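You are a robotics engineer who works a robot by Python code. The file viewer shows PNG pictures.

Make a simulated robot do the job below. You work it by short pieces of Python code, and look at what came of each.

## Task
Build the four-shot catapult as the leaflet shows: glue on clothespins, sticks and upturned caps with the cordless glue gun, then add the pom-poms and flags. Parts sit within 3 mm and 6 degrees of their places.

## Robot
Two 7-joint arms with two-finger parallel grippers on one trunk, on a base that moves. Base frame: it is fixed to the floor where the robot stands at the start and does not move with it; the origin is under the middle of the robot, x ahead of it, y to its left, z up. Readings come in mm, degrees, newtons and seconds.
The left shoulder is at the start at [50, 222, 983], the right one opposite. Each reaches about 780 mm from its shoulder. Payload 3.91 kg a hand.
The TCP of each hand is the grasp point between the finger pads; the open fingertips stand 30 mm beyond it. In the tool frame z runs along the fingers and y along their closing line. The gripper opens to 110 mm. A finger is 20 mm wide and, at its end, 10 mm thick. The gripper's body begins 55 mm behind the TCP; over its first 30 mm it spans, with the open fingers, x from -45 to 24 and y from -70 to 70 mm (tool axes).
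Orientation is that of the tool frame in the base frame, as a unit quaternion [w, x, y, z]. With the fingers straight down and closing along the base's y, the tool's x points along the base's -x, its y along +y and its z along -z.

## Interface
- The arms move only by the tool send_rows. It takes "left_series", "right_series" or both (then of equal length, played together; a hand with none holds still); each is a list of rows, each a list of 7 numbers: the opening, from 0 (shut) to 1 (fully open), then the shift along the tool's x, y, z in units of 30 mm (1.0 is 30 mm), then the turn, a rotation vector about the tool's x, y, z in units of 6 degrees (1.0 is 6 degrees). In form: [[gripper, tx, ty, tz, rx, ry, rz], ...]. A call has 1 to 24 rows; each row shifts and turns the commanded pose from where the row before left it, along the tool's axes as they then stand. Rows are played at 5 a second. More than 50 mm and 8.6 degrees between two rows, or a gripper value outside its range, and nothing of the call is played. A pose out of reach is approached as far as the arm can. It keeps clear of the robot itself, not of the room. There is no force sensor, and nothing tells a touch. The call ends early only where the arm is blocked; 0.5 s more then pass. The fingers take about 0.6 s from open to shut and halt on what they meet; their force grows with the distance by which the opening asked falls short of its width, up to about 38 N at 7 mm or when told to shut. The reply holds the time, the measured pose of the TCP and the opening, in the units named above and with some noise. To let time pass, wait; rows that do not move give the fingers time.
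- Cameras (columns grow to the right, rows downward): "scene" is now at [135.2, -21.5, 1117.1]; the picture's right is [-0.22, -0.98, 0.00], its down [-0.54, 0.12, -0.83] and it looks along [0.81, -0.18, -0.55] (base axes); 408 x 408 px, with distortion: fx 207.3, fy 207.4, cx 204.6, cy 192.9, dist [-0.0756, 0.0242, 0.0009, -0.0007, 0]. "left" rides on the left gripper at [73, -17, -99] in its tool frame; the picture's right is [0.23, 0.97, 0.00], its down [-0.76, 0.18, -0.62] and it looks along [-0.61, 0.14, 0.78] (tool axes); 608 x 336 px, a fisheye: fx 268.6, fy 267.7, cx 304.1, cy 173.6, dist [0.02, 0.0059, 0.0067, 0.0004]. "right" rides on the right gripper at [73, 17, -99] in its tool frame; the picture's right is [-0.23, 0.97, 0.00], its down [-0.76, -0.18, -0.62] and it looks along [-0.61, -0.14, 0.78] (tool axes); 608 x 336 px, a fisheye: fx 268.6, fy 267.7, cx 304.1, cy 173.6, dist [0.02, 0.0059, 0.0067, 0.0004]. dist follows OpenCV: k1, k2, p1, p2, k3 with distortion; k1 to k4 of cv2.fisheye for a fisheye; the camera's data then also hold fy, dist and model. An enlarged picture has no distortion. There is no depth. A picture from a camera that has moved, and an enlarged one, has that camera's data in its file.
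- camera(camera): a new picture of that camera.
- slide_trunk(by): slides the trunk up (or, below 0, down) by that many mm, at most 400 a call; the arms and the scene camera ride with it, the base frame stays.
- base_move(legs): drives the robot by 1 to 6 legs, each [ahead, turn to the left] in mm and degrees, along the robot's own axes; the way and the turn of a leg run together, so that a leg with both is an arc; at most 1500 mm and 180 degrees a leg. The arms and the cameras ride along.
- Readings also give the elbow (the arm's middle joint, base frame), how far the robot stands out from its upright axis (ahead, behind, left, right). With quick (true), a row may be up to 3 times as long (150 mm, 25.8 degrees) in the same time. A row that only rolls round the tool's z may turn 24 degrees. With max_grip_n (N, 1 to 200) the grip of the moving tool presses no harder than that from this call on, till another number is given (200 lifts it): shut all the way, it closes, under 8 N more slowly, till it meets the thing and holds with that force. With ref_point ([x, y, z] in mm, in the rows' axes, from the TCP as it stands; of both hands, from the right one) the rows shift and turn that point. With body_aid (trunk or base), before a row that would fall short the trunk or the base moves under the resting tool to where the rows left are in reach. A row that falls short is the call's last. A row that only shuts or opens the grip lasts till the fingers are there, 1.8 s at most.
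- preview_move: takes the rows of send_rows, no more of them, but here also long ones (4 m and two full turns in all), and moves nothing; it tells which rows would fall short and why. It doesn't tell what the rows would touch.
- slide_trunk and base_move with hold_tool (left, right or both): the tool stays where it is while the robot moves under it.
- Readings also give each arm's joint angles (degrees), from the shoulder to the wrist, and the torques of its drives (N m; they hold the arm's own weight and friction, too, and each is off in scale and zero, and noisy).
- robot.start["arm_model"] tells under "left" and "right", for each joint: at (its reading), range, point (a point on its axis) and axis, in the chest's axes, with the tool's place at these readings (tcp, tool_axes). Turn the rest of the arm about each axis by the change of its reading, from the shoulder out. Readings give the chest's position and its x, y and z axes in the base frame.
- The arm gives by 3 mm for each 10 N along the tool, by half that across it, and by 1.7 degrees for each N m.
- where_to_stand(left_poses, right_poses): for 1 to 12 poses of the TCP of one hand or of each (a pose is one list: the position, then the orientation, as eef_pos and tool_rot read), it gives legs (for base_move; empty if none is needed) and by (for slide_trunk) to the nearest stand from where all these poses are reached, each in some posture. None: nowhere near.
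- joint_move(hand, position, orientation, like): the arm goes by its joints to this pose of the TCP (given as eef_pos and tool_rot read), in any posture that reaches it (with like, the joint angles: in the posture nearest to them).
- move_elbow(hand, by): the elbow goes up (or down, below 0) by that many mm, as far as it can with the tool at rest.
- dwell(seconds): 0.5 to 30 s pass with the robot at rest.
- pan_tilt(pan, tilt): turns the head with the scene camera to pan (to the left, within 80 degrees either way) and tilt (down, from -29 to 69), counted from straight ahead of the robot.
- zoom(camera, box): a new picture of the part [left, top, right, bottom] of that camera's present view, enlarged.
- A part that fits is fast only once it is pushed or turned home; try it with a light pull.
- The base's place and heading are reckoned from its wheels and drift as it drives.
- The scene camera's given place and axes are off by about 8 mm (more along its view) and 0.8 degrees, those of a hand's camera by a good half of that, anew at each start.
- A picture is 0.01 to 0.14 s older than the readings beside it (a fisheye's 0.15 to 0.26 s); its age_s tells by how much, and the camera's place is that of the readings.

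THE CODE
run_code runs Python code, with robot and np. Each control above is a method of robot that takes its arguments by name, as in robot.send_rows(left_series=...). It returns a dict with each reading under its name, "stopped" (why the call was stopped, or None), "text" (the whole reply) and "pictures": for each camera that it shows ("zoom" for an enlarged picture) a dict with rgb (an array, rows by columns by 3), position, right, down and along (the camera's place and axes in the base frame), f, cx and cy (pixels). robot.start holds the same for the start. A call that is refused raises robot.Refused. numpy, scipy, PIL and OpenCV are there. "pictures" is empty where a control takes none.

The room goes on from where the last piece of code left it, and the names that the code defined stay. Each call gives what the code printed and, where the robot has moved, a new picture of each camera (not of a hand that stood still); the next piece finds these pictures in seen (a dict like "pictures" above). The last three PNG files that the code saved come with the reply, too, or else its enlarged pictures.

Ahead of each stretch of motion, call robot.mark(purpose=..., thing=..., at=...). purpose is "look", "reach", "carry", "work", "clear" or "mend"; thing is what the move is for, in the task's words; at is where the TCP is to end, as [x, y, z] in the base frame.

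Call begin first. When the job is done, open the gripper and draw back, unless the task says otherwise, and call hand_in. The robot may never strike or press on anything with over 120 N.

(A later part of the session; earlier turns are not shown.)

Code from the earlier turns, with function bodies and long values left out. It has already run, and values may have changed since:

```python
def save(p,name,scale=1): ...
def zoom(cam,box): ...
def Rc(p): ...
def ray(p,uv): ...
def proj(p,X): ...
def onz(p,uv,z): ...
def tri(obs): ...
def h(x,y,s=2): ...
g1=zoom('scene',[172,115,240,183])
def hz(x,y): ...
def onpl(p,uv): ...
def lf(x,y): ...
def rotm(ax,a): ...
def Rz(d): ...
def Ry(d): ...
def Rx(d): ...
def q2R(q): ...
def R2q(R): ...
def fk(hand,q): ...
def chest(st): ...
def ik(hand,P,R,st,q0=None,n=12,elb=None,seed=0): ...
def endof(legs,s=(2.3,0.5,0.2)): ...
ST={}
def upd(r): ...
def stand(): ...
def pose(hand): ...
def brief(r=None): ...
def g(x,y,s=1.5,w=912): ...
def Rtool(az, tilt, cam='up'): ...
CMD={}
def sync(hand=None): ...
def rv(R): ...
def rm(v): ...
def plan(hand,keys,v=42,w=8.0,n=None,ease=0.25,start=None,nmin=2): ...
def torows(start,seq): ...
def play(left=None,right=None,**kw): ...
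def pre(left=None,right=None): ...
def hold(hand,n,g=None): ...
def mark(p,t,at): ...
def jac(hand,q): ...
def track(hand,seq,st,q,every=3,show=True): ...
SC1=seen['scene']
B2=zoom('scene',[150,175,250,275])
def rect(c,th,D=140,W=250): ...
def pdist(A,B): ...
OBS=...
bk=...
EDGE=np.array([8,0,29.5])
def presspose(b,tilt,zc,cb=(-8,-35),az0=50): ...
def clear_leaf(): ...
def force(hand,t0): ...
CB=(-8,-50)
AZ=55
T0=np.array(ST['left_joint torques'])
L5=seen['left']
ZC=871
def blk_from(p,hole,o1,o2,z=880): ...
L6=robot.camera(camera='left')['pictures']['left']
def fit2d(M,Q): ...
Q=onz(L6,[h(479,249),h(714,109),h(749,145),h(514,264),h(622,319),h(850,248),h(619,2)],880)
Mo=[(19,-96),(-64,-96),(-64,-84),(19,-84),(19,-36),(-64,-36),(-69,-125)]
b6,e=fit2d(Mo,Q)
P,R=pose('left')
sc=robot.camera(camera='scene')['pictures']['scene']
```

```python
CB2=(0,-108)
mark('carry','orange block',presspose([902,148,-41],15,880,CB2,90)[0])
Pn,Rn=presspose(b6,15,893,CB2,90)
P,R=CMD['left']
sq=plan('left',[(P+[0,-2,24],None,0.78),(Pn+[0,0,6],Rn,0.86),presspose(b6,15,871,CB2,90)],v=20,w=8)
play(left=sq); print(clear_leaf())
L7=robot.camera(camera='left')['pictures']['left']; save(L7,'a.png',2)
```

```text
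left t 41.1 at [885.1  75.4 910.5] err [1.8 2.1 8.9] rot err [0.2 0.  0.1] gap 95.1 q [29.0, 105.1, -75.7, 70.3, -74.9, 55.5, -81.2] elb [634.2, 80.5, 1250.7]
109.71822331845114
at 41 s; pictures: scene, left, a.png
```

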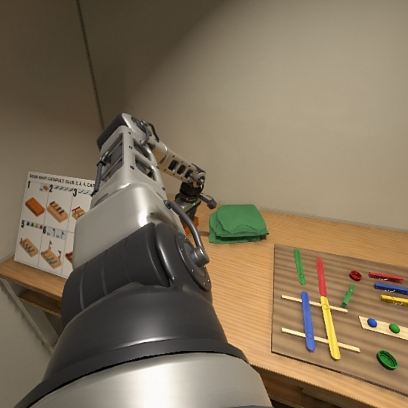

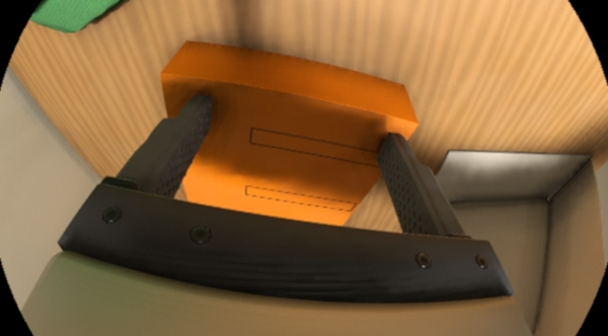

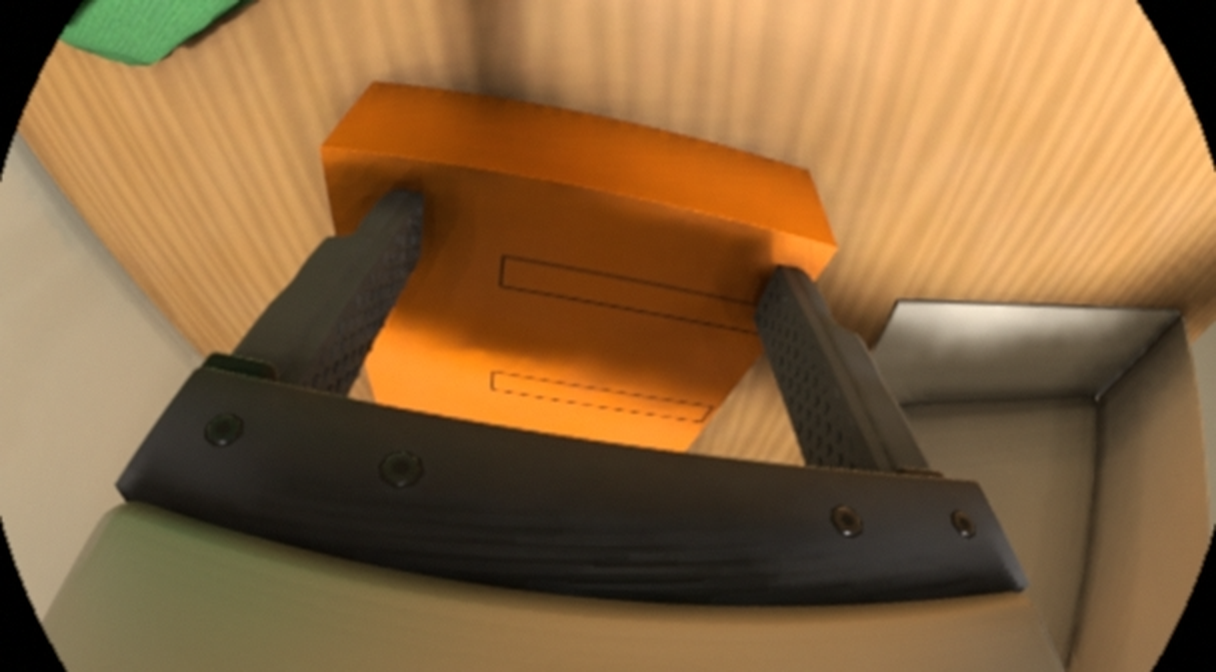

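```python
def blk_end(p,BR,FR,z=880):
    Q=onz(p,[BR,FR],z); print('end width',np.linalg.norm(Q[0]-Q[1])); return fit2d([(69,-125),(-69,-125)],Q)[0]
b7=blk_end(L7,h(323,148),h(836,247)); print(b7,'leaf',onz(L7,h(897,301),848))
play(left=plan('left',[presspose([907,150,-43],15,870,CB2,90)],v=7,w=2.5))
L8=robot.camera(camera='left')['pictures']['left']; save(L8,'a.png',2); print(clear_leaf())
```

```text
end width 136.126077345156
[927.2 175.6 -17.7] leaf [777.9 134.9 848. ]
left t 43.7 at [832.9  74.4 899.8] err [-0.5  3.3 -0.8] rot err [0.4 0.1 0. ] gap 94.4 q [30.7, 115.0, -85.1, 90.6, -81.1, 39.7, -92.7] elb [607.9, 96.2, 1289.1]
97.51145043882758
at 44 s; pictures: scene, left, a.png
```

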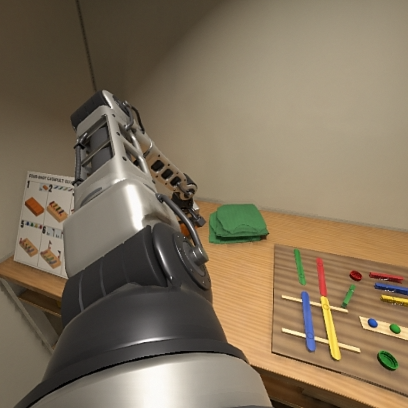

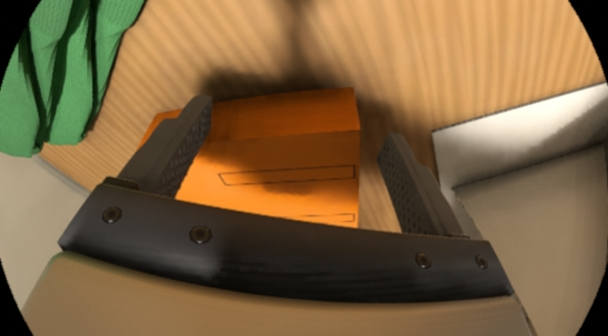

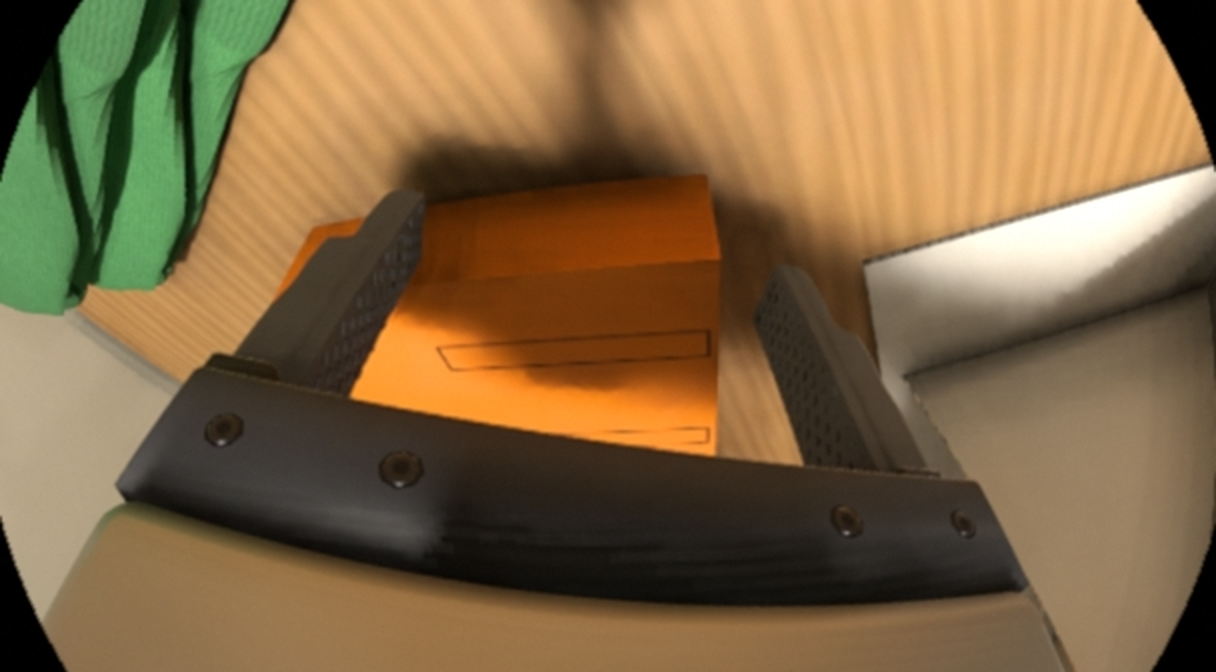

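```python
Q=onz(L8,[h(437,348),h(709,331),h(710,356),h(452,370),h(720,260),h(709,428)],880)
b8,e=fit2d([(19,-96),(-64,-96),(-64,-84),(19,-84),(-69,-125),(-64,-36)],Q); print(b8,e)
print('bottom corners',onz(L8,[h(706,175),h(315,228)],845),'leaf',onz(L8,h(864,263),847),'cloth',onz(L8,[h(175,265),h(215,190),h(240,80),h(290,0)],850))
print(rect(b8,b8[2]))
print(tri([(L7,h(897,301)),(L8,h(864,263))]))
```

```text
[916.2 177.5 -20.3] [1.7 1.5 1.5 1.7 0.5 0.5]
bottom corners [[808.5  82.9 845. ]
 [936.6  34.1 845. ]] leaf [771.4 138.  847. ] cloth [[1012.8    3.8  850. ]
 [ 951.6   -3.1  850. ]
 [ 904.1  -20.4  850. ]
 [ 871.8  -24.7  850. ]]
[[ 807.2   84.5]
 [ 938.5   36. ]
 [1025.2  270.5]
 [ 893.8  319. ]]
(array([770.7, 147.5, 837.6]), array([0.6, 0.6]))
at 44 s; pictures: none, as the robot has not moved
```

```python
def bw(b,x,y,z=0): return np.r_[np.array(b[:2])+Rz(b[2])[:2,:2]@[x,y],z]
def tippose(T,R): return np.array(T,float)-30*R[:,2],R
Rh=Rz(-20)@Ry(-10)@Rtool(90,0,'dn'); Th=bw(b8,90,-104,866)
Te=Th+[-68*np.cos(np.radians(9)),-68*np.sin(np.radians(9)),0]
mark('carry','orange block',tippose(Te,Rh)[0])
P,R=CMD['left']
sq=plan('left',[(P+[2,-8,30],None,0.75),(*tippose(Th+[-12,0,38],Rh),0.0),(*tippose(Th,Rh),0.0)],v=28)
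pre(left=sq); play(left=sq)
L9=robot.camera(camera='left')['pictures']['left']; save(L9,'a.png',2)
```

```text
left 10 rows: every row is in reach
left t 46.2 at [960.   52.7 894.2] err [ 0.3  2.2 -1.3] rot err [ 0.   0.4 -0.2] gap 0.0 q [39.2, 89.2, -78.6, 35.6, -52.7, 58.9, -111.9] elb [659.5, 47.6, 1179.3]
at 46 s; pictures: scene, left, a.png
```

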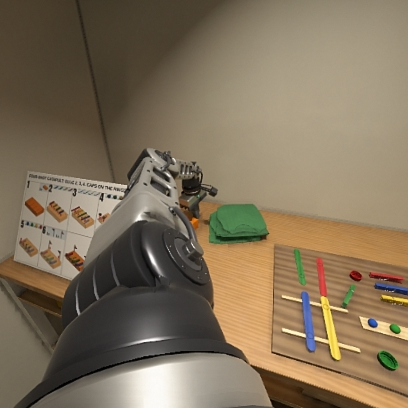

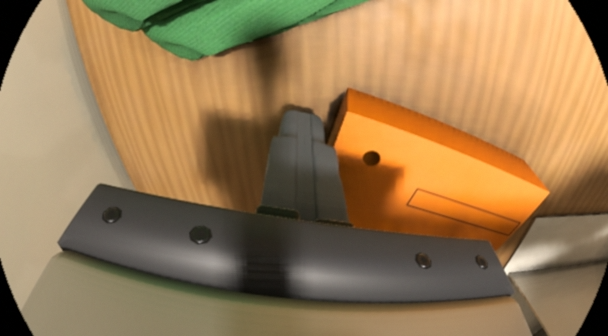

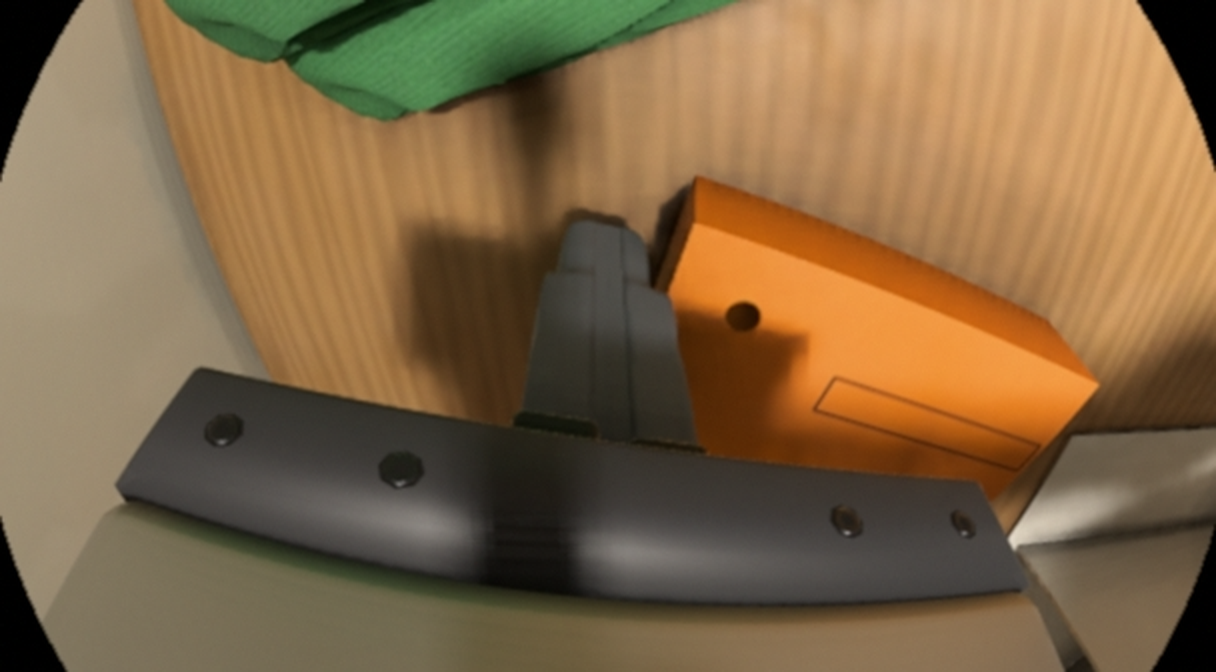

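```python
print(blk_end(L9,h(694,222),h(1098,384)),onz(L9,h(1071,436),847))
Te=Th+[-62*np.cos(np.radians(10)),-62*np.sin(np.radians(10)),0]
play(left=plan('left',[tippose(Te,Rz(-12)@Rh)],v=11,w=3))
L10=robot.camera(camera='left')['pictures']['left']; save(L10,'a.png',2)
```

```text
end width 135.21626786192186
[921.5 172.3 -21. ] [778.4 136.1 847. ]
left t 47.9 at [900.7  43.4 894.6] err [ 1.6  2.7 -0.9] rot err [ 0.3 -0.   0.1] gap 0.0 q [35.7, 104.4, -85.0, 65.9, -48.7, 44.9, -114.5] elb [634.5, 85.0, 1240.3]
at 48 s; pictures: scene, left, a.png
```

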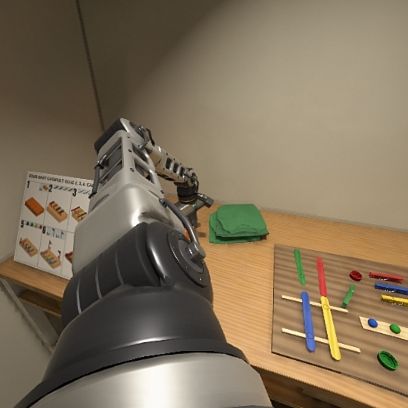

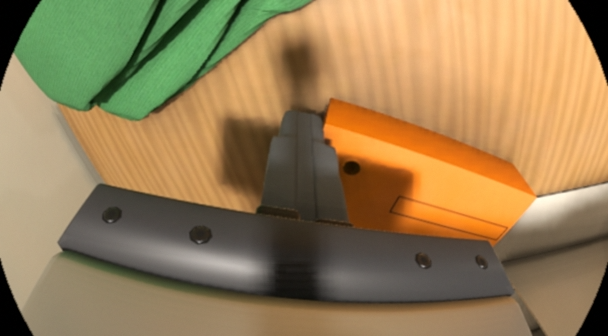

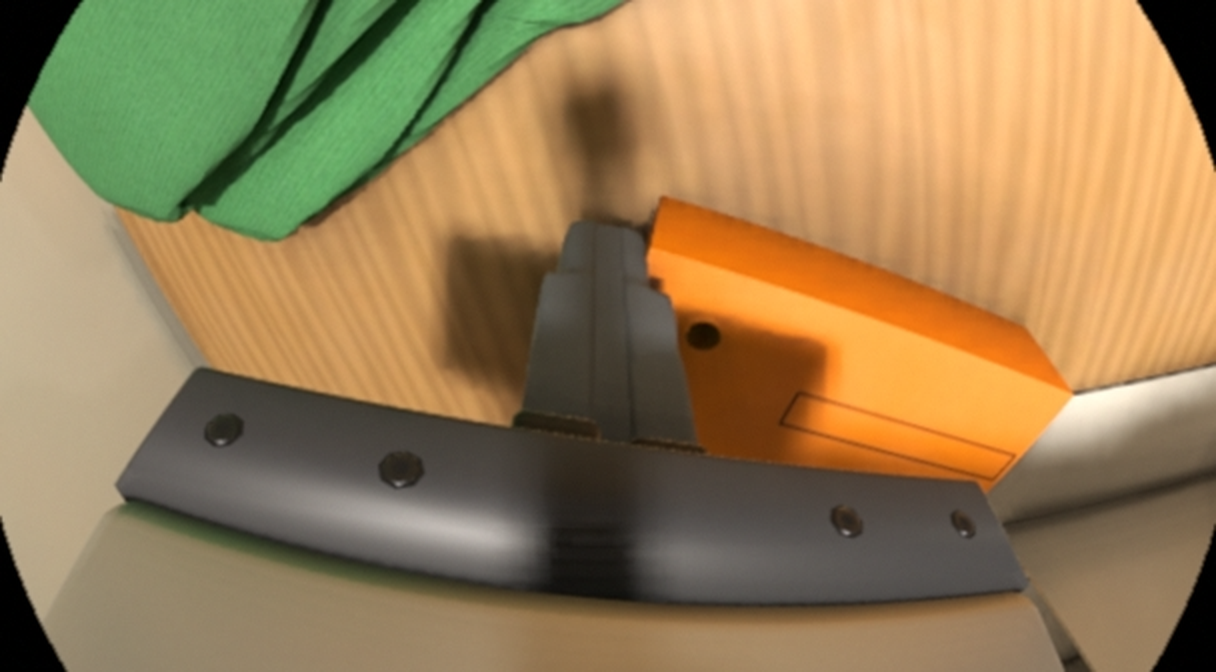

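```python
b10=blk_end(L10,h(649,247),h(1074,394)); print(b10)
def inb(b,p): return Rz(-b[2])[:2,:2]@(np.array(p[:2])-b[:2])
cl=onz(L10,[h(625,2),h(540,40),h(425,135),h(300,225)],850); print(cl)
print('leaf',inb(b10,[778,136]),'cloth',[inb(b10,c) for c in cl],inb(b10,[864,-28]))
zz2=zoom('left',[200,0,420,110]); save(zz2,'a.png',1.5)
```

```text
end width 138.78050895757104
[892.2 174.7 -31.3]
[[ 879.   -24.3  850. ]
 [ 903.5  -22.   850. ]
 [ 947.5   -8.8  850. ]
 [1013.3    1.7  850. ]]
leaf [-77.5 -92.4] cloth [array([  92., -177.]), array([ 111.8, -162.2]), array([ 142.5, -128.1]), array([193.4, -85. ])] [  81.2 -187.9]
at 48 s; pictures: a.png
```

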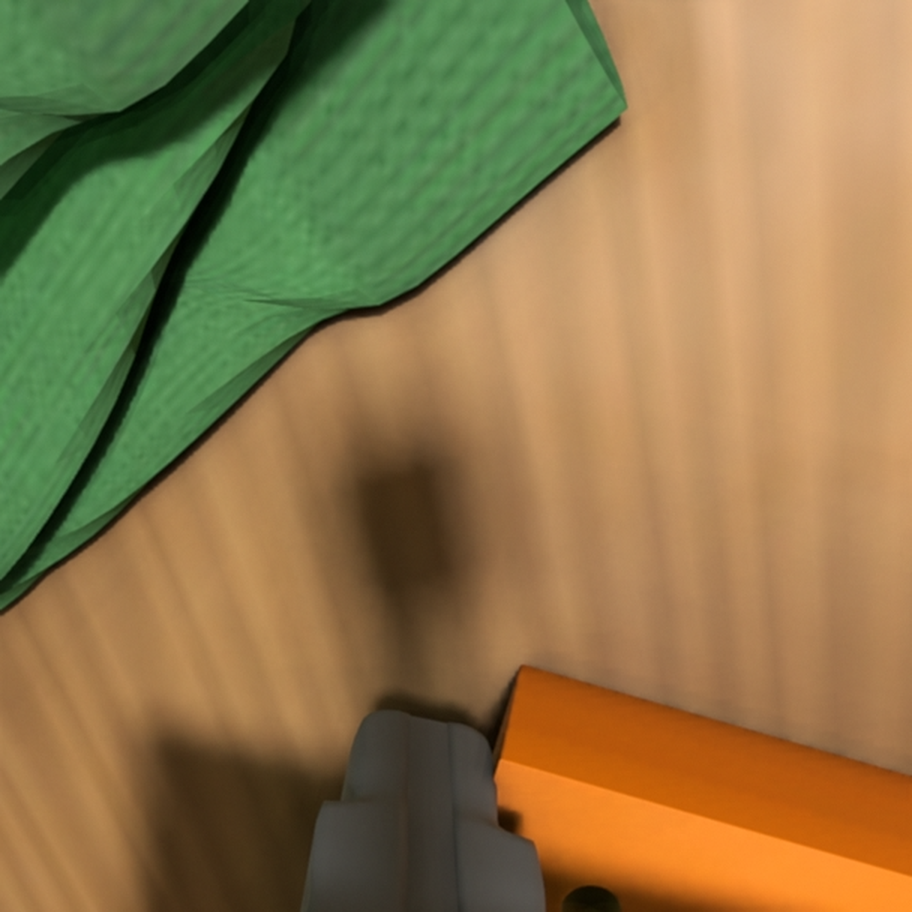

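```python
print(inb(b10,onz(zz2,h(622,115,1.5),850)))
CB3=(0,-40)
def along(b,d): return np.r_[bw(b,0,-d)[:2],b[2]]
mark('carry','orange block',presspose(along(b10,230),15,880,CB3,90)[0])
P,R=CMD['left']; Pn,Rn=presspose(b10,15,897,CB3,90)
sq=plan('left',[(P+[6,-3,30],None,0.1),(Pn+[0,0,3],Rn,0.6),presspose(b10,15,869,CB3,90)],v=24)
play(left=sq); print(clear_leaf())
La=robot.camera(camera='left')['pictures']['left']
play(left=plan('left',[presspose(along(b10,70),15,869,CB3,90)],v=12))
L11=robot.camera(camera='left')['pictures']['left']; save(np.vstack([La['rgb'],L11['rgb']]),'a.png',2)
```

```text
[  76.4 -194.1]
left t 51.2 at [871.5 143.3 908.6] err [0.  2.7 9. ] rot err [0.1 0.  0.3] gap 69.2 q [29.7, 109.9, -89.6, 69.4, -60.9, 43.0, -106.6] elb [619.5, 92.9, 1267.4]
60.61721426257976
left t 53.2 at [839.1  89.2 909.2] err [4.  8.4 9.6] rot err [ 1.1 -0.6  0.5] gap 65.6 q [21.5, 114.8, -80.4, 87.1, -74.3, 40.0, -85.6] elb [610.6, 85.5, 1299.2]
at 53 s; pictures: scene, left, a.png
```

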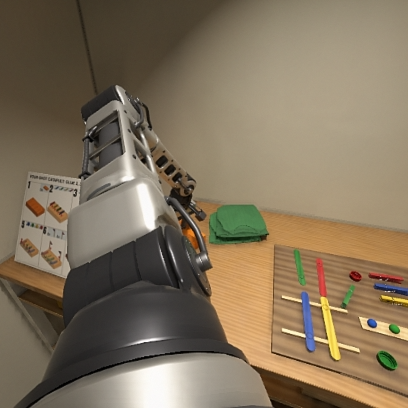

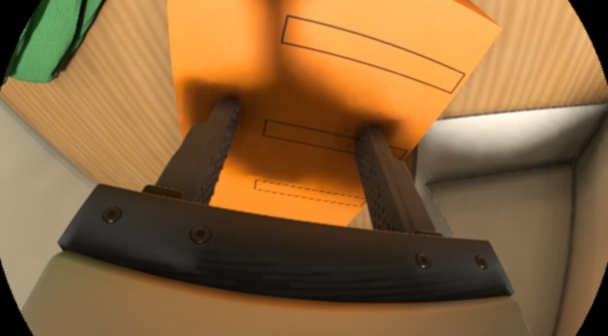

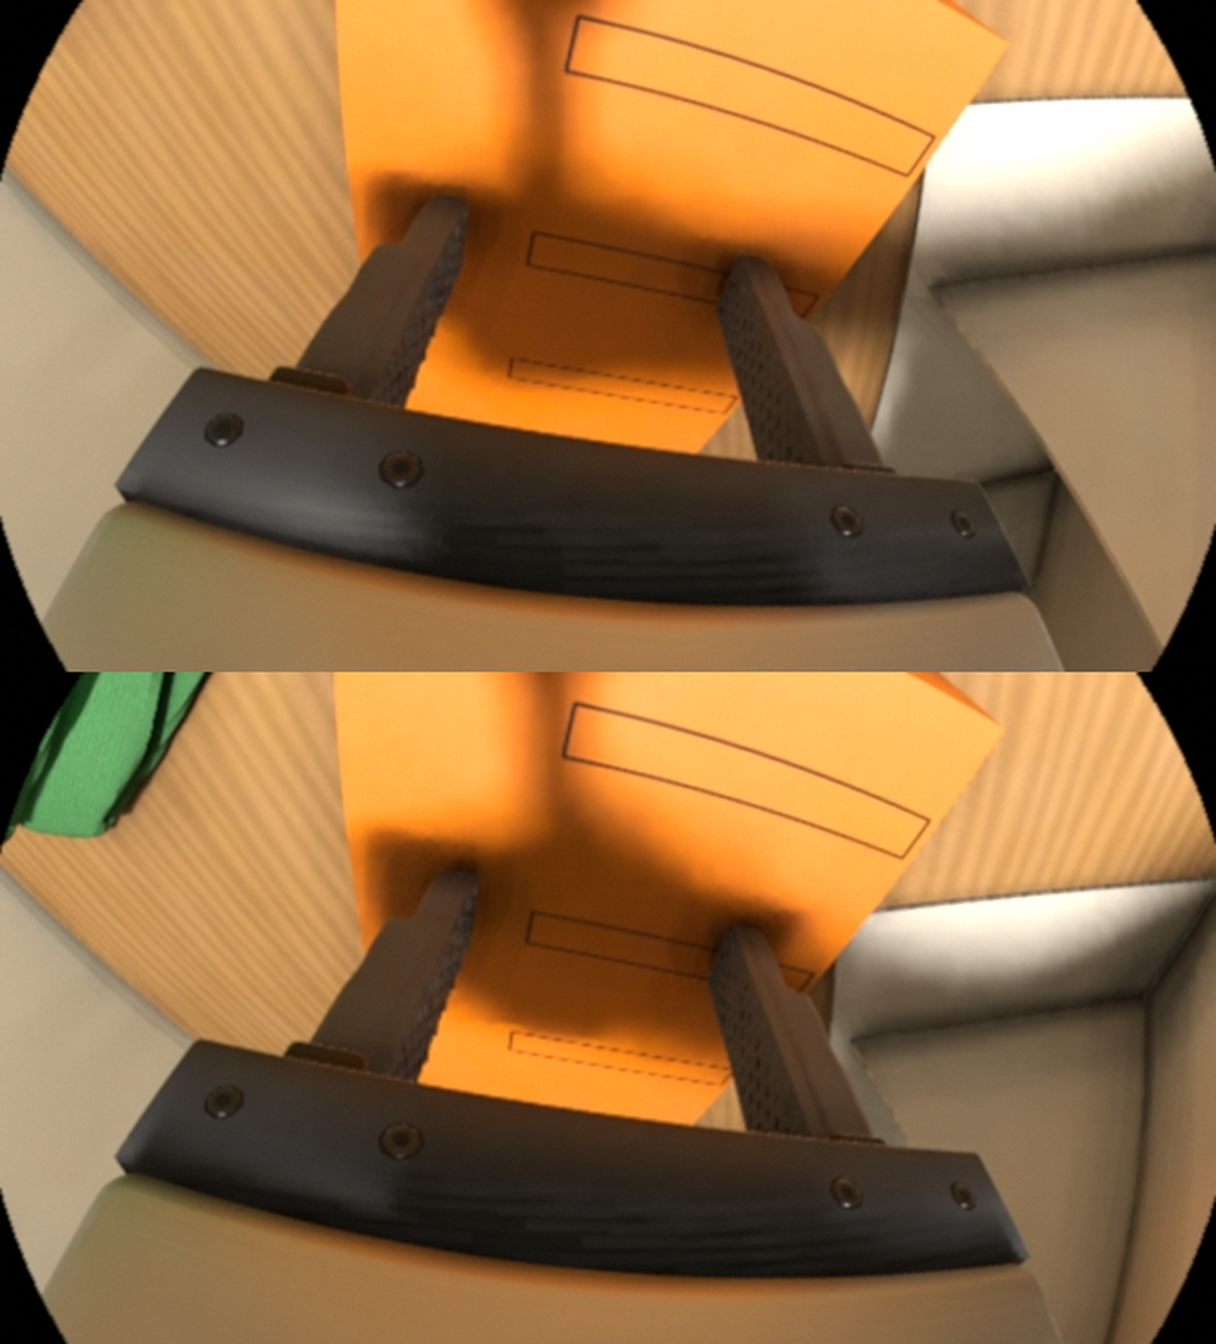

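```python
Q=onz(L11,[h(576,703-672),h(929,821-672),h(903,858-672),h(563,757-672),h(530,912-672),h(811,973-672),h(1002,726-672)],880)
b11,e=fit2d([(19,-96),(-64,-96),(-64,-84),(19,-84),(19,-36),(-64,-36),(-69,-125)],Q); print(b11,e,inb(b11,[778,136]),inb(b11,[857,-31]))
bf=np.array([680,-72,-27.])
sq=plan('left',[presspose(along(b10,235),8,869,CB3,90),presspose(along(b10,255)+[-12,4,0.5],6,869,CB3,90),presspose(bf,3,869,CB3,90)],v=15)
pre(left=sq); track('left',sq,stand(),ST['left_joint angles'],4)
```

```text
[862.2 122.2 -31.3] [0.6 1.1 1.3 0.4 0.9 0.8 2.3] [-79.1 -31.8] [  75.1 -133.6]
left 19 rows: every row is in reach
[820.1  32.  899.5] [ 19 114 -75  94 -78  41 -77] 0.0 [ 621.    73.7 1299. ]
[787.6 -20.4 899.5] [ 18 115 -69 103 -83  43 -66] 0.0 [ 621.8   69.6 1303.6]
[746.6 -60.5 899.3] [ 17 115 -66 112 -88  43 -55] 0.0 [ 621.1   67.9 1307.4]
[692.3 -88.9 899. ] [ 17 117 -65 123 -94  42 -41] 0.0 [ 618.5   67.9 1312.7]
[ 664.8 -101.9  898.9] [ 17 116 -65 129 -99  42 -32] 0.0 [ 619.    68.1 1311.5]
at 53 s; pictures: scene
```

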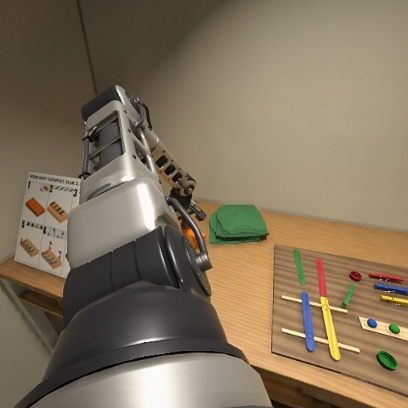

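```python
mark('carry','orange block',sq[-1][0]+[0,0,10])
play(left=sq)
L12=robot.camera(camera='left')['pictures']['left']; save(L12,'a.png',2)
```

```text
left t 57.3 at [672.6 -97.8 908. ] err [7.8 4.1 9.1] rot err [ 0.7 -0.3 -0.4] gap 65.0 q [18.4, 117.0, -62.8, 127.8, -95.9, 44.9, -34.7] elb [615.5, 75.5, 1316.0]
at 57 s; pictures: scene, left, a.png
```

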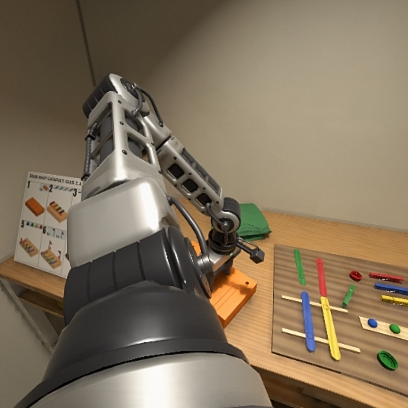

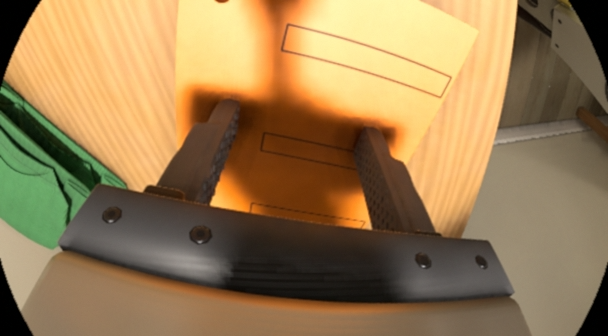

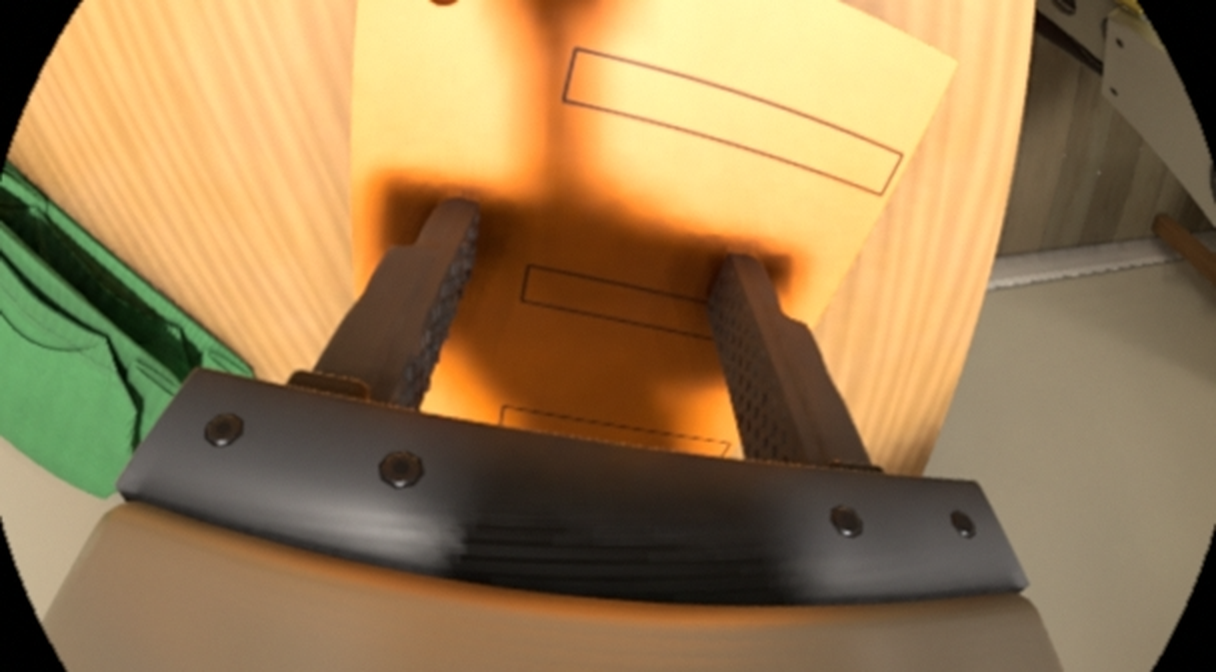

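```python
Q=onz(L12,[h(576,48),h(902,154),h(882,195),h(564,101),h(527,266),h(523,301),h(957,64)],880)
b12,e=fit2d([(19,-96),(-64,-96),(-64,-84),(19,-84),(19,-36),(19,-24),(-69,-125)],Q); print(b12,e)
Rc2=Rz(10)@Ry(-22)@Rtool(90,6,'dn'); Tc=np.array([977,-252,857.])
mark('reach','folded shirts',tippose(Tc,Rc2)[0])
P,R=CMD['left']
sq=plan('left',[(P+[12,-3,45],None,0.55),(*tippose([860,-215,935],Rz(-12)@Rc2),0.1),(*tippose(Tc+[-12,-4,38],Rc2),0),(*tippose(Tc,Rc2),0)],v=38)
pre(left=sq); play(left=sq)
L13=robot.camera(camera='left')['pictures']['left']; save(L13,'a.png',2)
```

```text
[693.4 -62.2 -28.5] [0.6 1.3 1.6 0.5 0.8 0.2 1.6]
left 14 rows: every row is in reach
left t 60.7 at [ 967.4 -255.5  881.9] err [ 0.9  1.5 -2.8] rot err [ 0.5  0.1 -0.1] gap 0.0 q [52.5, 49.6, -34.9, 37.7, -144.5, 76.4, -37.3] elb [669.1, -122.5, 1090.9]
at 61 s; pictures: scene, left, a.png
```

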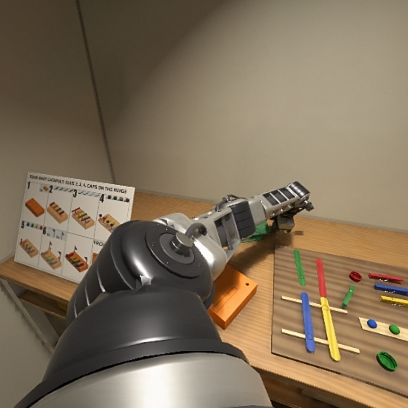

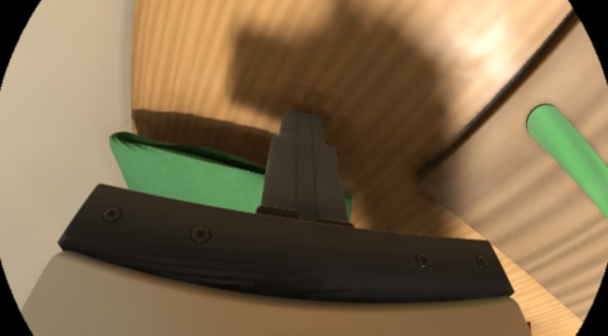

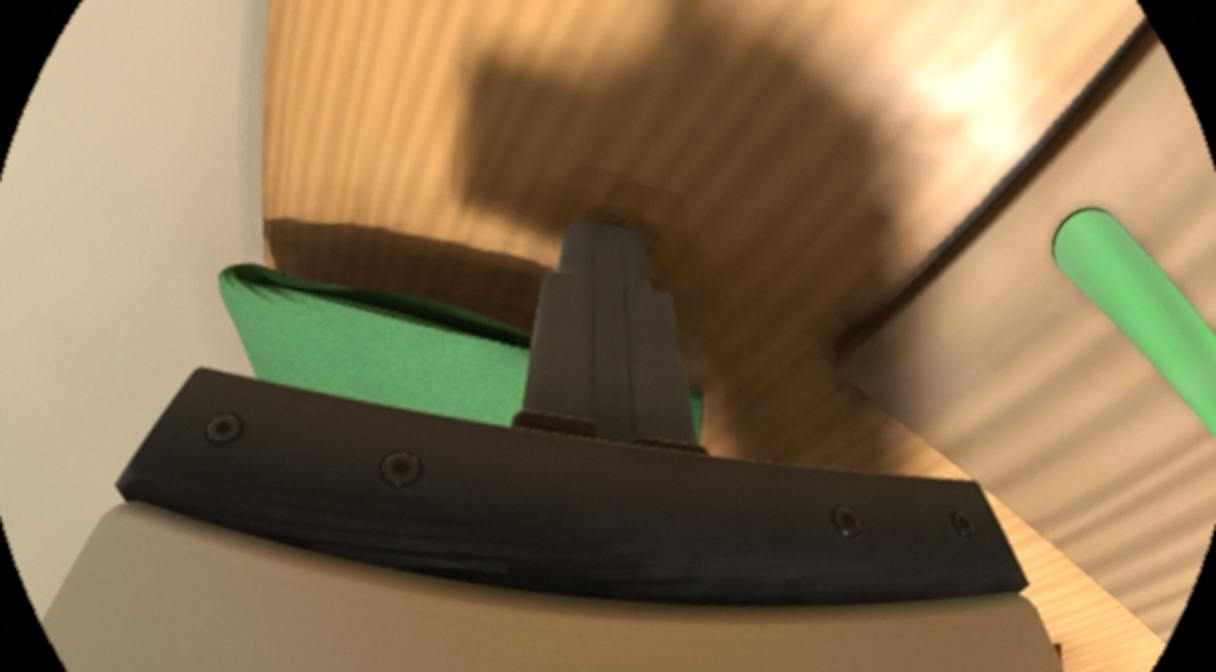

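```python
print(onz(L13,[h(225,275),h(530,347),h(703,393)],885),onz(L13,h(835,360),853))
mark('work','slide the folded shirts back',tippose([955,-105,858],Rc2)[0])
play(left=plan('left',[tippose([966,-160,858],Rz(-6)@Rc2)],v=16))
L14=robot.camera(camera='left')['pictures']['left']; save(L14,'a.png',2)
```

```text
[[1114.2 -170.1  885. ]
 [ 982.3 -238.9  885. ]
 [ 942.5 -257.4  885. ]] [ 913.  -263.9  853. ]
left t 62.7 at [ 957.4 -159.5  883. ] err [ 2.3  4.4 -2.7] rot err [ 0.  -0.2  0.4] gap 0.0 q [27.6, 68.9, -28.1, 60.7, -128.1, 72.2, -37.3] elb [663.1, -10.2, 1107.5]
at 63 s; pictures: scene, left, a.png
```

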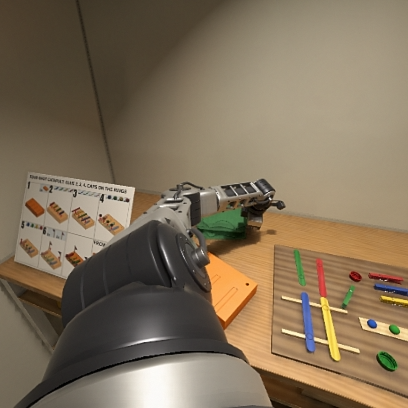

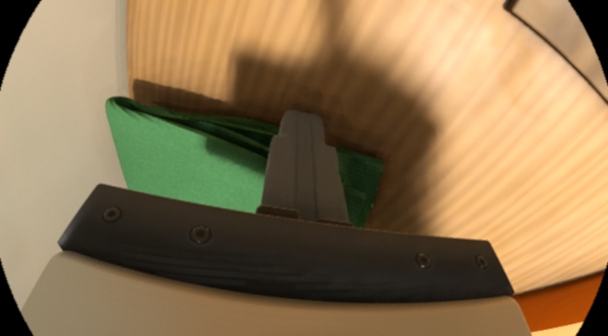

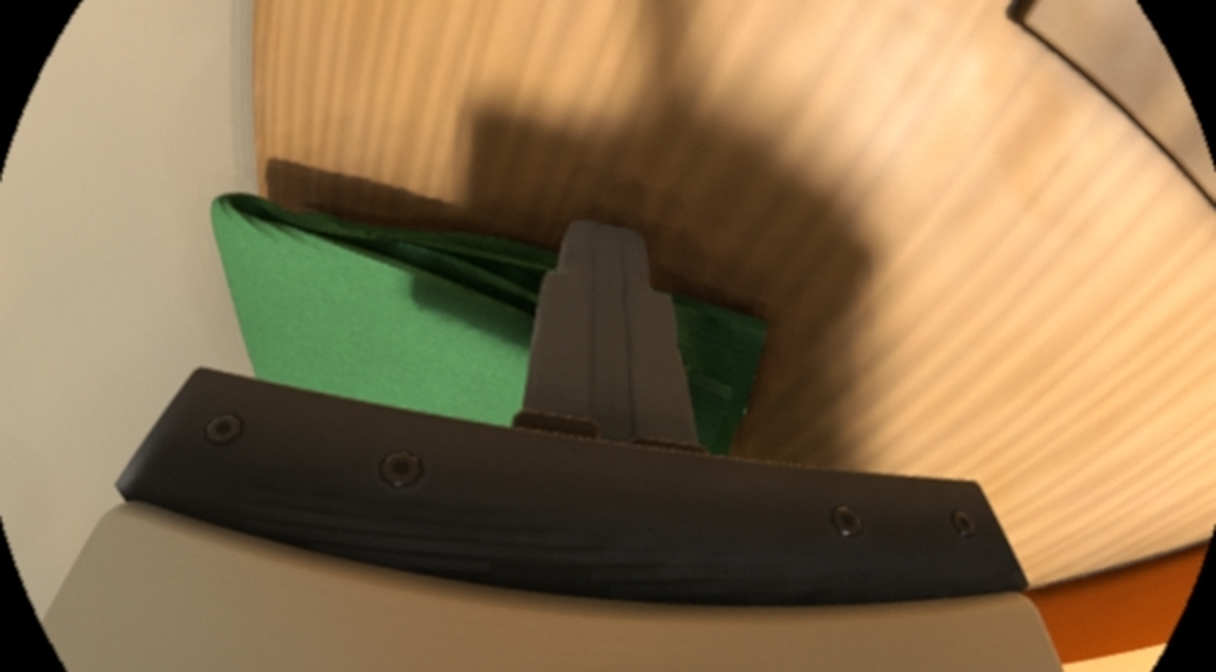

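```python
print('top BR',onz(L14,h(222,205),885),'bot FR',onz(L14,h(768,320),850),'bot side',onz(L14,[h(430,231),h(680,295)],852),'top side',onz(L14,[h(400,268),h(530,318)],890))
zz3=zoom('scene',[180,180,320,320]); save(zz3,'a.png',2)
```

```text
top BR [1106.1 -126.8  885. ] bot FR [ 923.  -161.5  850. ] bot side [[1031.2 -132.8  852. ]
 [ 947.8 -156.1  852. ]] top side [[1013.  -151.1  890. ]
 [ 974.9 -158.   890. ]]
at 63 s; pictures: a.png
```

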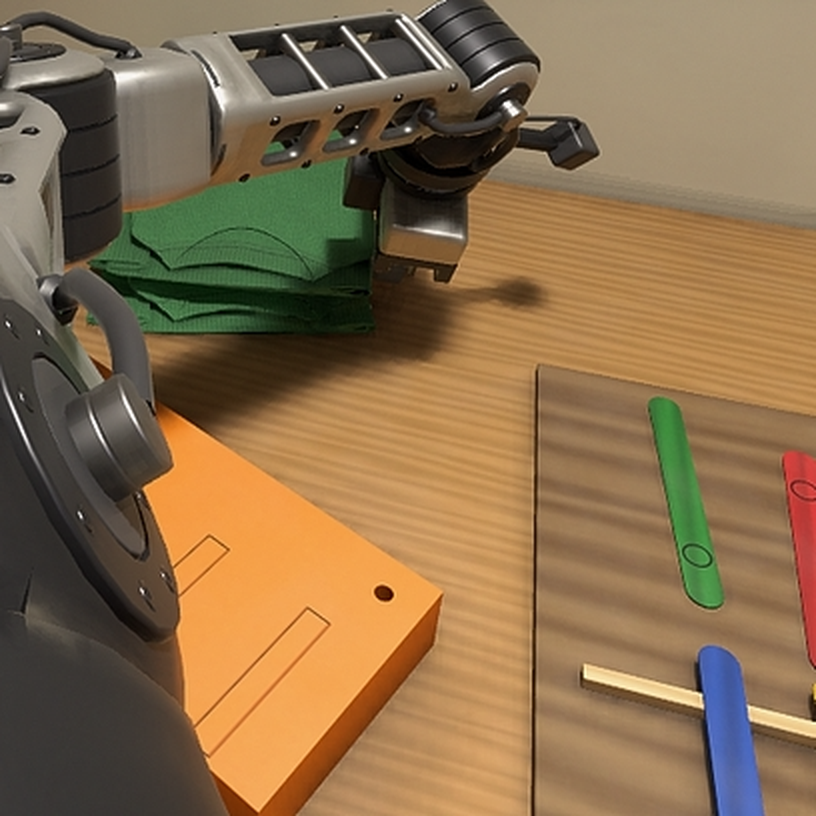

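```python
print(onz(zz3,[h(375,333),h(110,334)],850),onz(zz3,[h(375,297),h(88,268)],876))
play(left=plan('left',[tippose([940,-104,859],Rz(-12)@Rc2)],v=16))
L15=robot.camera(camera='left')['pictures']['left']; save(L15,'a.png',1.5)
zz4=zoom('scene',[150,175,250,275]); save(np.hstack([B2['rgb'],zz4['rgb']]),'b.png',1.5)
```

```text
[[ 906.4 -145.5  850. ]
 [ 859.3   20.7  850. ]] [[ 909.9 -142.8  876. ]
 [ 890.    45.   876. ]]
left t 64.5 at [ 929.9 -104.3  885.5] err [ 1.2  2.4 -1.2] rot err [ 0.5  0.2 -0. ] gap 0.0 q [-0.6, 88.6, -25.2, 75.2, -108.3, 55.2, -34.2] elb [661.9, 48.7, 1184.6]
at 64 s; pictures: scene, left, a.png, b.png
```

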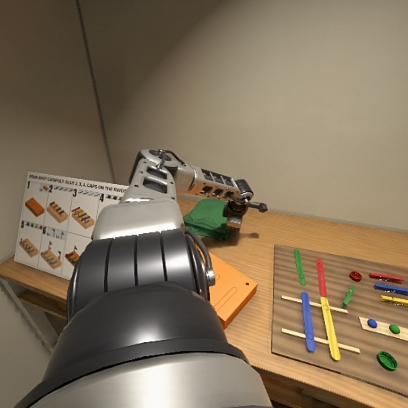

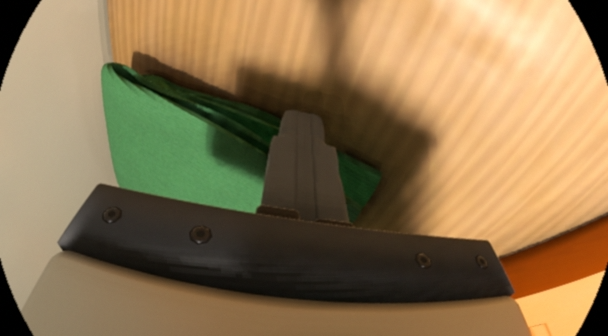

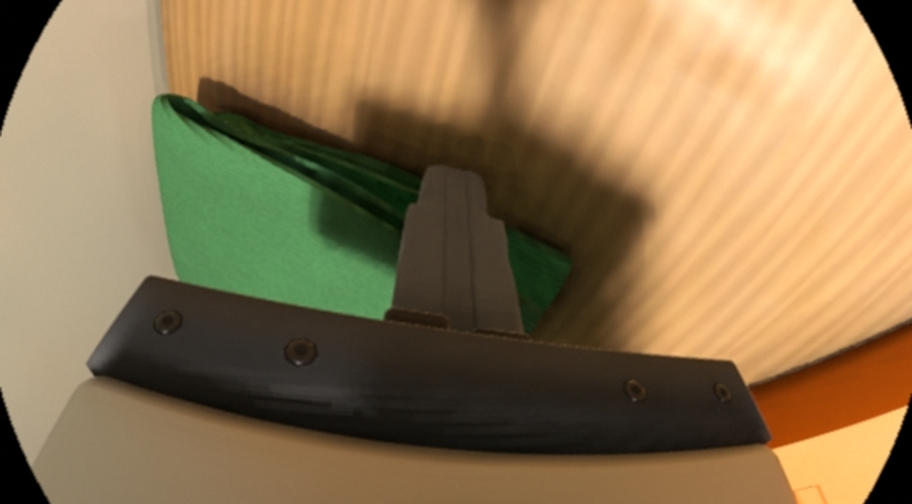

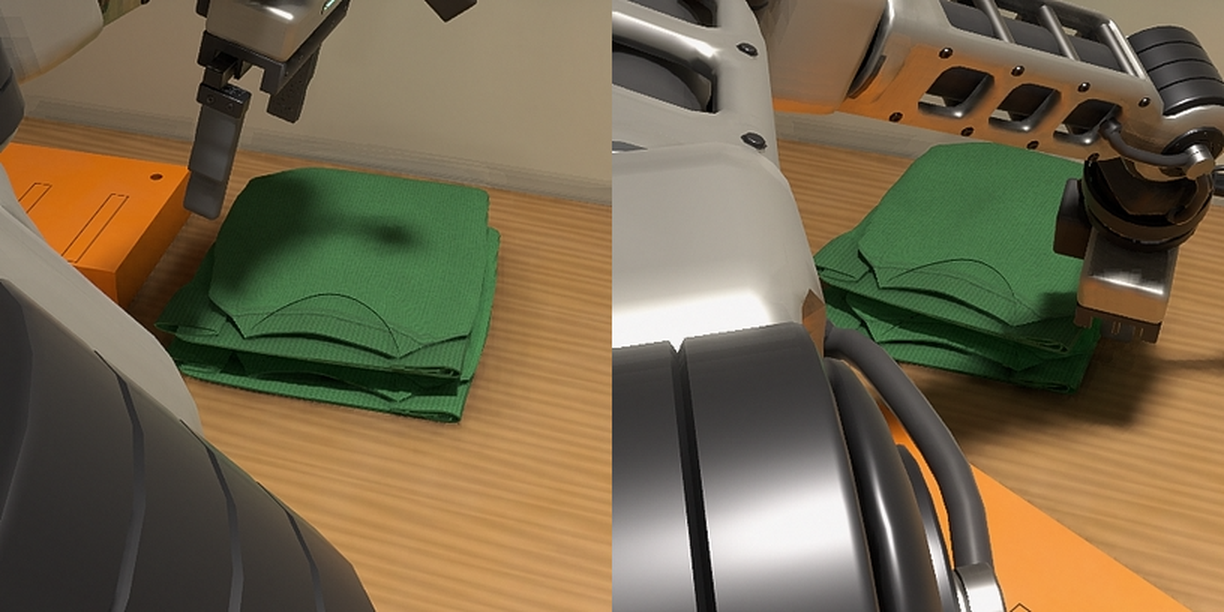

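```python
def hh(x,y): return h(x-612 if x>=612 else x,y,1.5)
o=onz(B2,[hh(244,338),hh(399,357),hh(157,330),hh(459,377)],878); n_=onz(zz4,[hh(886,292),hh(1010,325),hh(817,268),hh(1066,357)],878)
print(o,n_)
c0=o[2:].mean(0)[:2]+[90,0]
f,e=fit2d(o[:,:2]-c0,n_); print('top shift',f[:2]-c0,f[2],e)
o=onz(B2,[hh(459,421),hh(399,401),hh(240,389)],852); n_=onz(zz4,[hh(1075,393),hh(1013,379),hh(880,362)],852); print(o,n_)
```

```text
[[860.9  56.2 878. ]
 [868.2 -37.7 878. ]
 [854.2 109.6 878. ]
 [859.6 -75.  878. ]] [[911.1  53.6 878. ]
 [898.6 -30.  878. ]
 [924.6 105.4 878. ]
 [877.2 -68.7 878. ]]
top shift [ 39.9 -22.3] -16.128811778501788 [4.6 6.5 4.2 0.7]
[[852.5 -77.5 852. ]
 [860.2 -40.1 852. ]
 [845.3  54.2 852. ]] [[877.8 -75.2 852. ]
 [880.5 -36.6 852. ]
 [874.4  46.2 852. ]]
at 64 s; pictures: none, as the robot has not moved
```

```python
Rs=Rz(-10)@Ry(-18)@Rtool(90,0,'dn')
mark('work','slide the top shirt back',tippose([935,55,895],Rs)[0])
P,R=CMD['left']
play(left=plan('left',[(P+[-8,-8,32],),tippose([945,-70,922],Rs),tippose([968,35,918],Rs),tippose([970,42,902],Rs)],v=30))
for zt in (896,890,885):
    play(left=plan('left',[tippose([970,42,zt],Rs)],v=6,n=2))
    if (pose('left')[0]-CMD['left'][0])[2]>3: break
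print(zt)
```

```text
left t 67.0 at [961.8  46.9 932.1] err [0.9 3.3 1.6] rot err [0.3 0.2 0. ] gap 0.0 q [19.3, 101.8, -67.2, 55.5, -48.1, 43.1, -94.7] elb [644.4, 68.8, 1240.6]
left t 67.6 at [961.2  46.2 924.7] err [0.3 2.6 0.2] rot err [0.4 0.2 0. ] gap 0.0 q [19.2, 101.0, -67.5, 55.0, -48.1, 42.5, -94.8] elb [646.2, 68.3, 1237.0]
left t 68.2 at [959.9  47.1 922.9] err [-1.   3.5  4.4] rot err [0.4 0.1 0. ] gap 0.0 q [19.3, 100.4, -67.6, 54.2, -47.7, 42.5, -95.4] elb [645.7, 66.4, 1233.8]
890
at 68 s; pictures: scene, left
```

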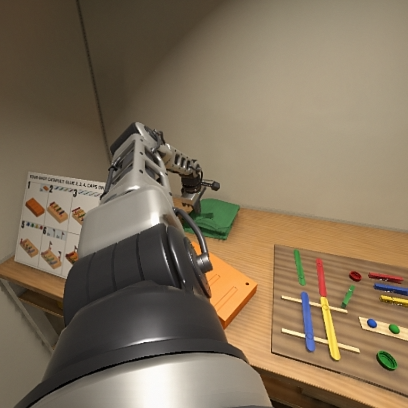

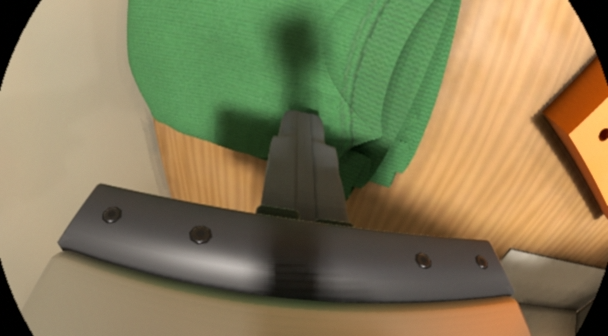

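```python
L16=seen['left']
play(left=plan('left',[tippose([929,57,888],Rz(6)@Rs)],v=10,w=3))
zz5=zoom('scene',[150,175,250,275]); save(np.hstack([B2['rgb'],zz5['rgb']]),'b.png',1.5)
```

```text
left t 69.8 at [922.7  57.8 923.3] err [2.9 0.2 6.8] rot err [-0.1 -0.7  0.3] gap 0.0 q [17.4, 109.2, -75.4, 70.0, -43.7, 31.5, -86.4] elb [635.1, 74.5, 1275.8]
at 70 s; pictures: scene, left, b.png
```

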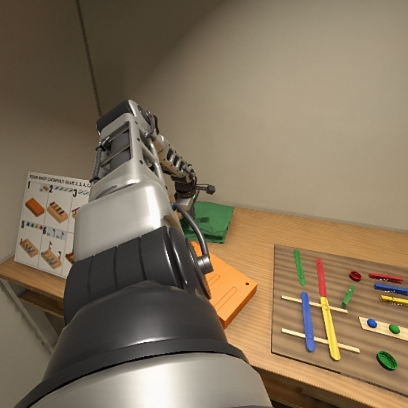

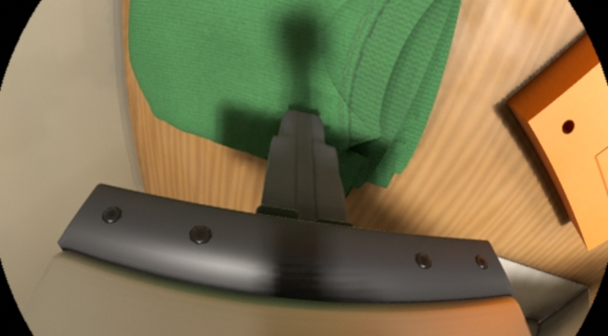

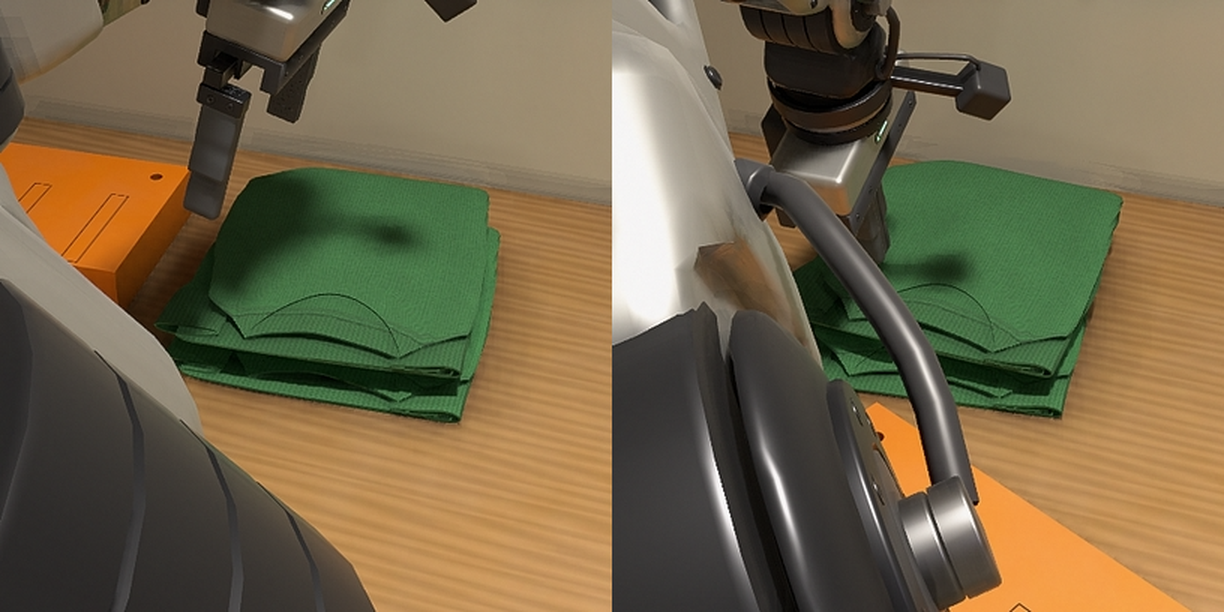

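```python
def onplane(p,uv,P0,n):
    v=ray(p,uv); o=np.array(p['position'],float); n=np.array(n,float)
    return o+v*(((np.array(P0)-o)@n)/(v@n))[...,None]
for n,uv,dy in [('nozzle',(164,205),0),('stick end',(488,268),0),('barrel back c',(417,254),0),('teal start',(190,207),0),('trig top front',(275,287),6),('trig bot front',(276,398),6),('trig bot rear',(298,402),6),('handle front top',(303,290),9),('handle front bot',(306,522),9),('handle near corner bot',(358,541),10),('handle rear far',(397,527),-9),('handle near corner top',(355,305),10),('base top near',(340,572),24),('base top far',(204,516),24),('base bot near',(337,632),25),('barrel top',(390,193),0),('barrel bot',(400,305),0)]:
    print(n,onplane(g1,h(*uv),[0,-639+dy,0],[0,1,0]))
print(onz(L14,h(1022,17),853))
```

```text
nozzle [ 875.8 -639.   989.5]
stick end [ 701.4 -639.   989. ]
barrel back c [ 735.7 -639.   989.1]
teal start [ 859.9 -639.   990.5]
trig top front [ 804.  -633.   969.7]
trig bot front [ 804.6 -633.   929.9]
trig bot rear [ 792.2 -633.   930.6]
handle front top [ 784.9 -630.   971.6]
handle front bot [ 785.2 -630.   888.3]
handle near corner bot [ 755.3 -629.   887.7]
handle rear far [ 755.5 -648.   889.2]
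handle near corner top [ 756.1 -629.   970.6]
base top near [ 749.  -615.   880.5]
base top far [ 826.4 -615.   884.9]
base bot near [ 749.8 -614.   858.4]
barrel top [ 749.3 -639.  1007.5]
barrel bot [ 744.2 -639.   971. ]
[ 912.  -259.2  853. ]
at 70 s; pictures: none, as the robot has not moved
```

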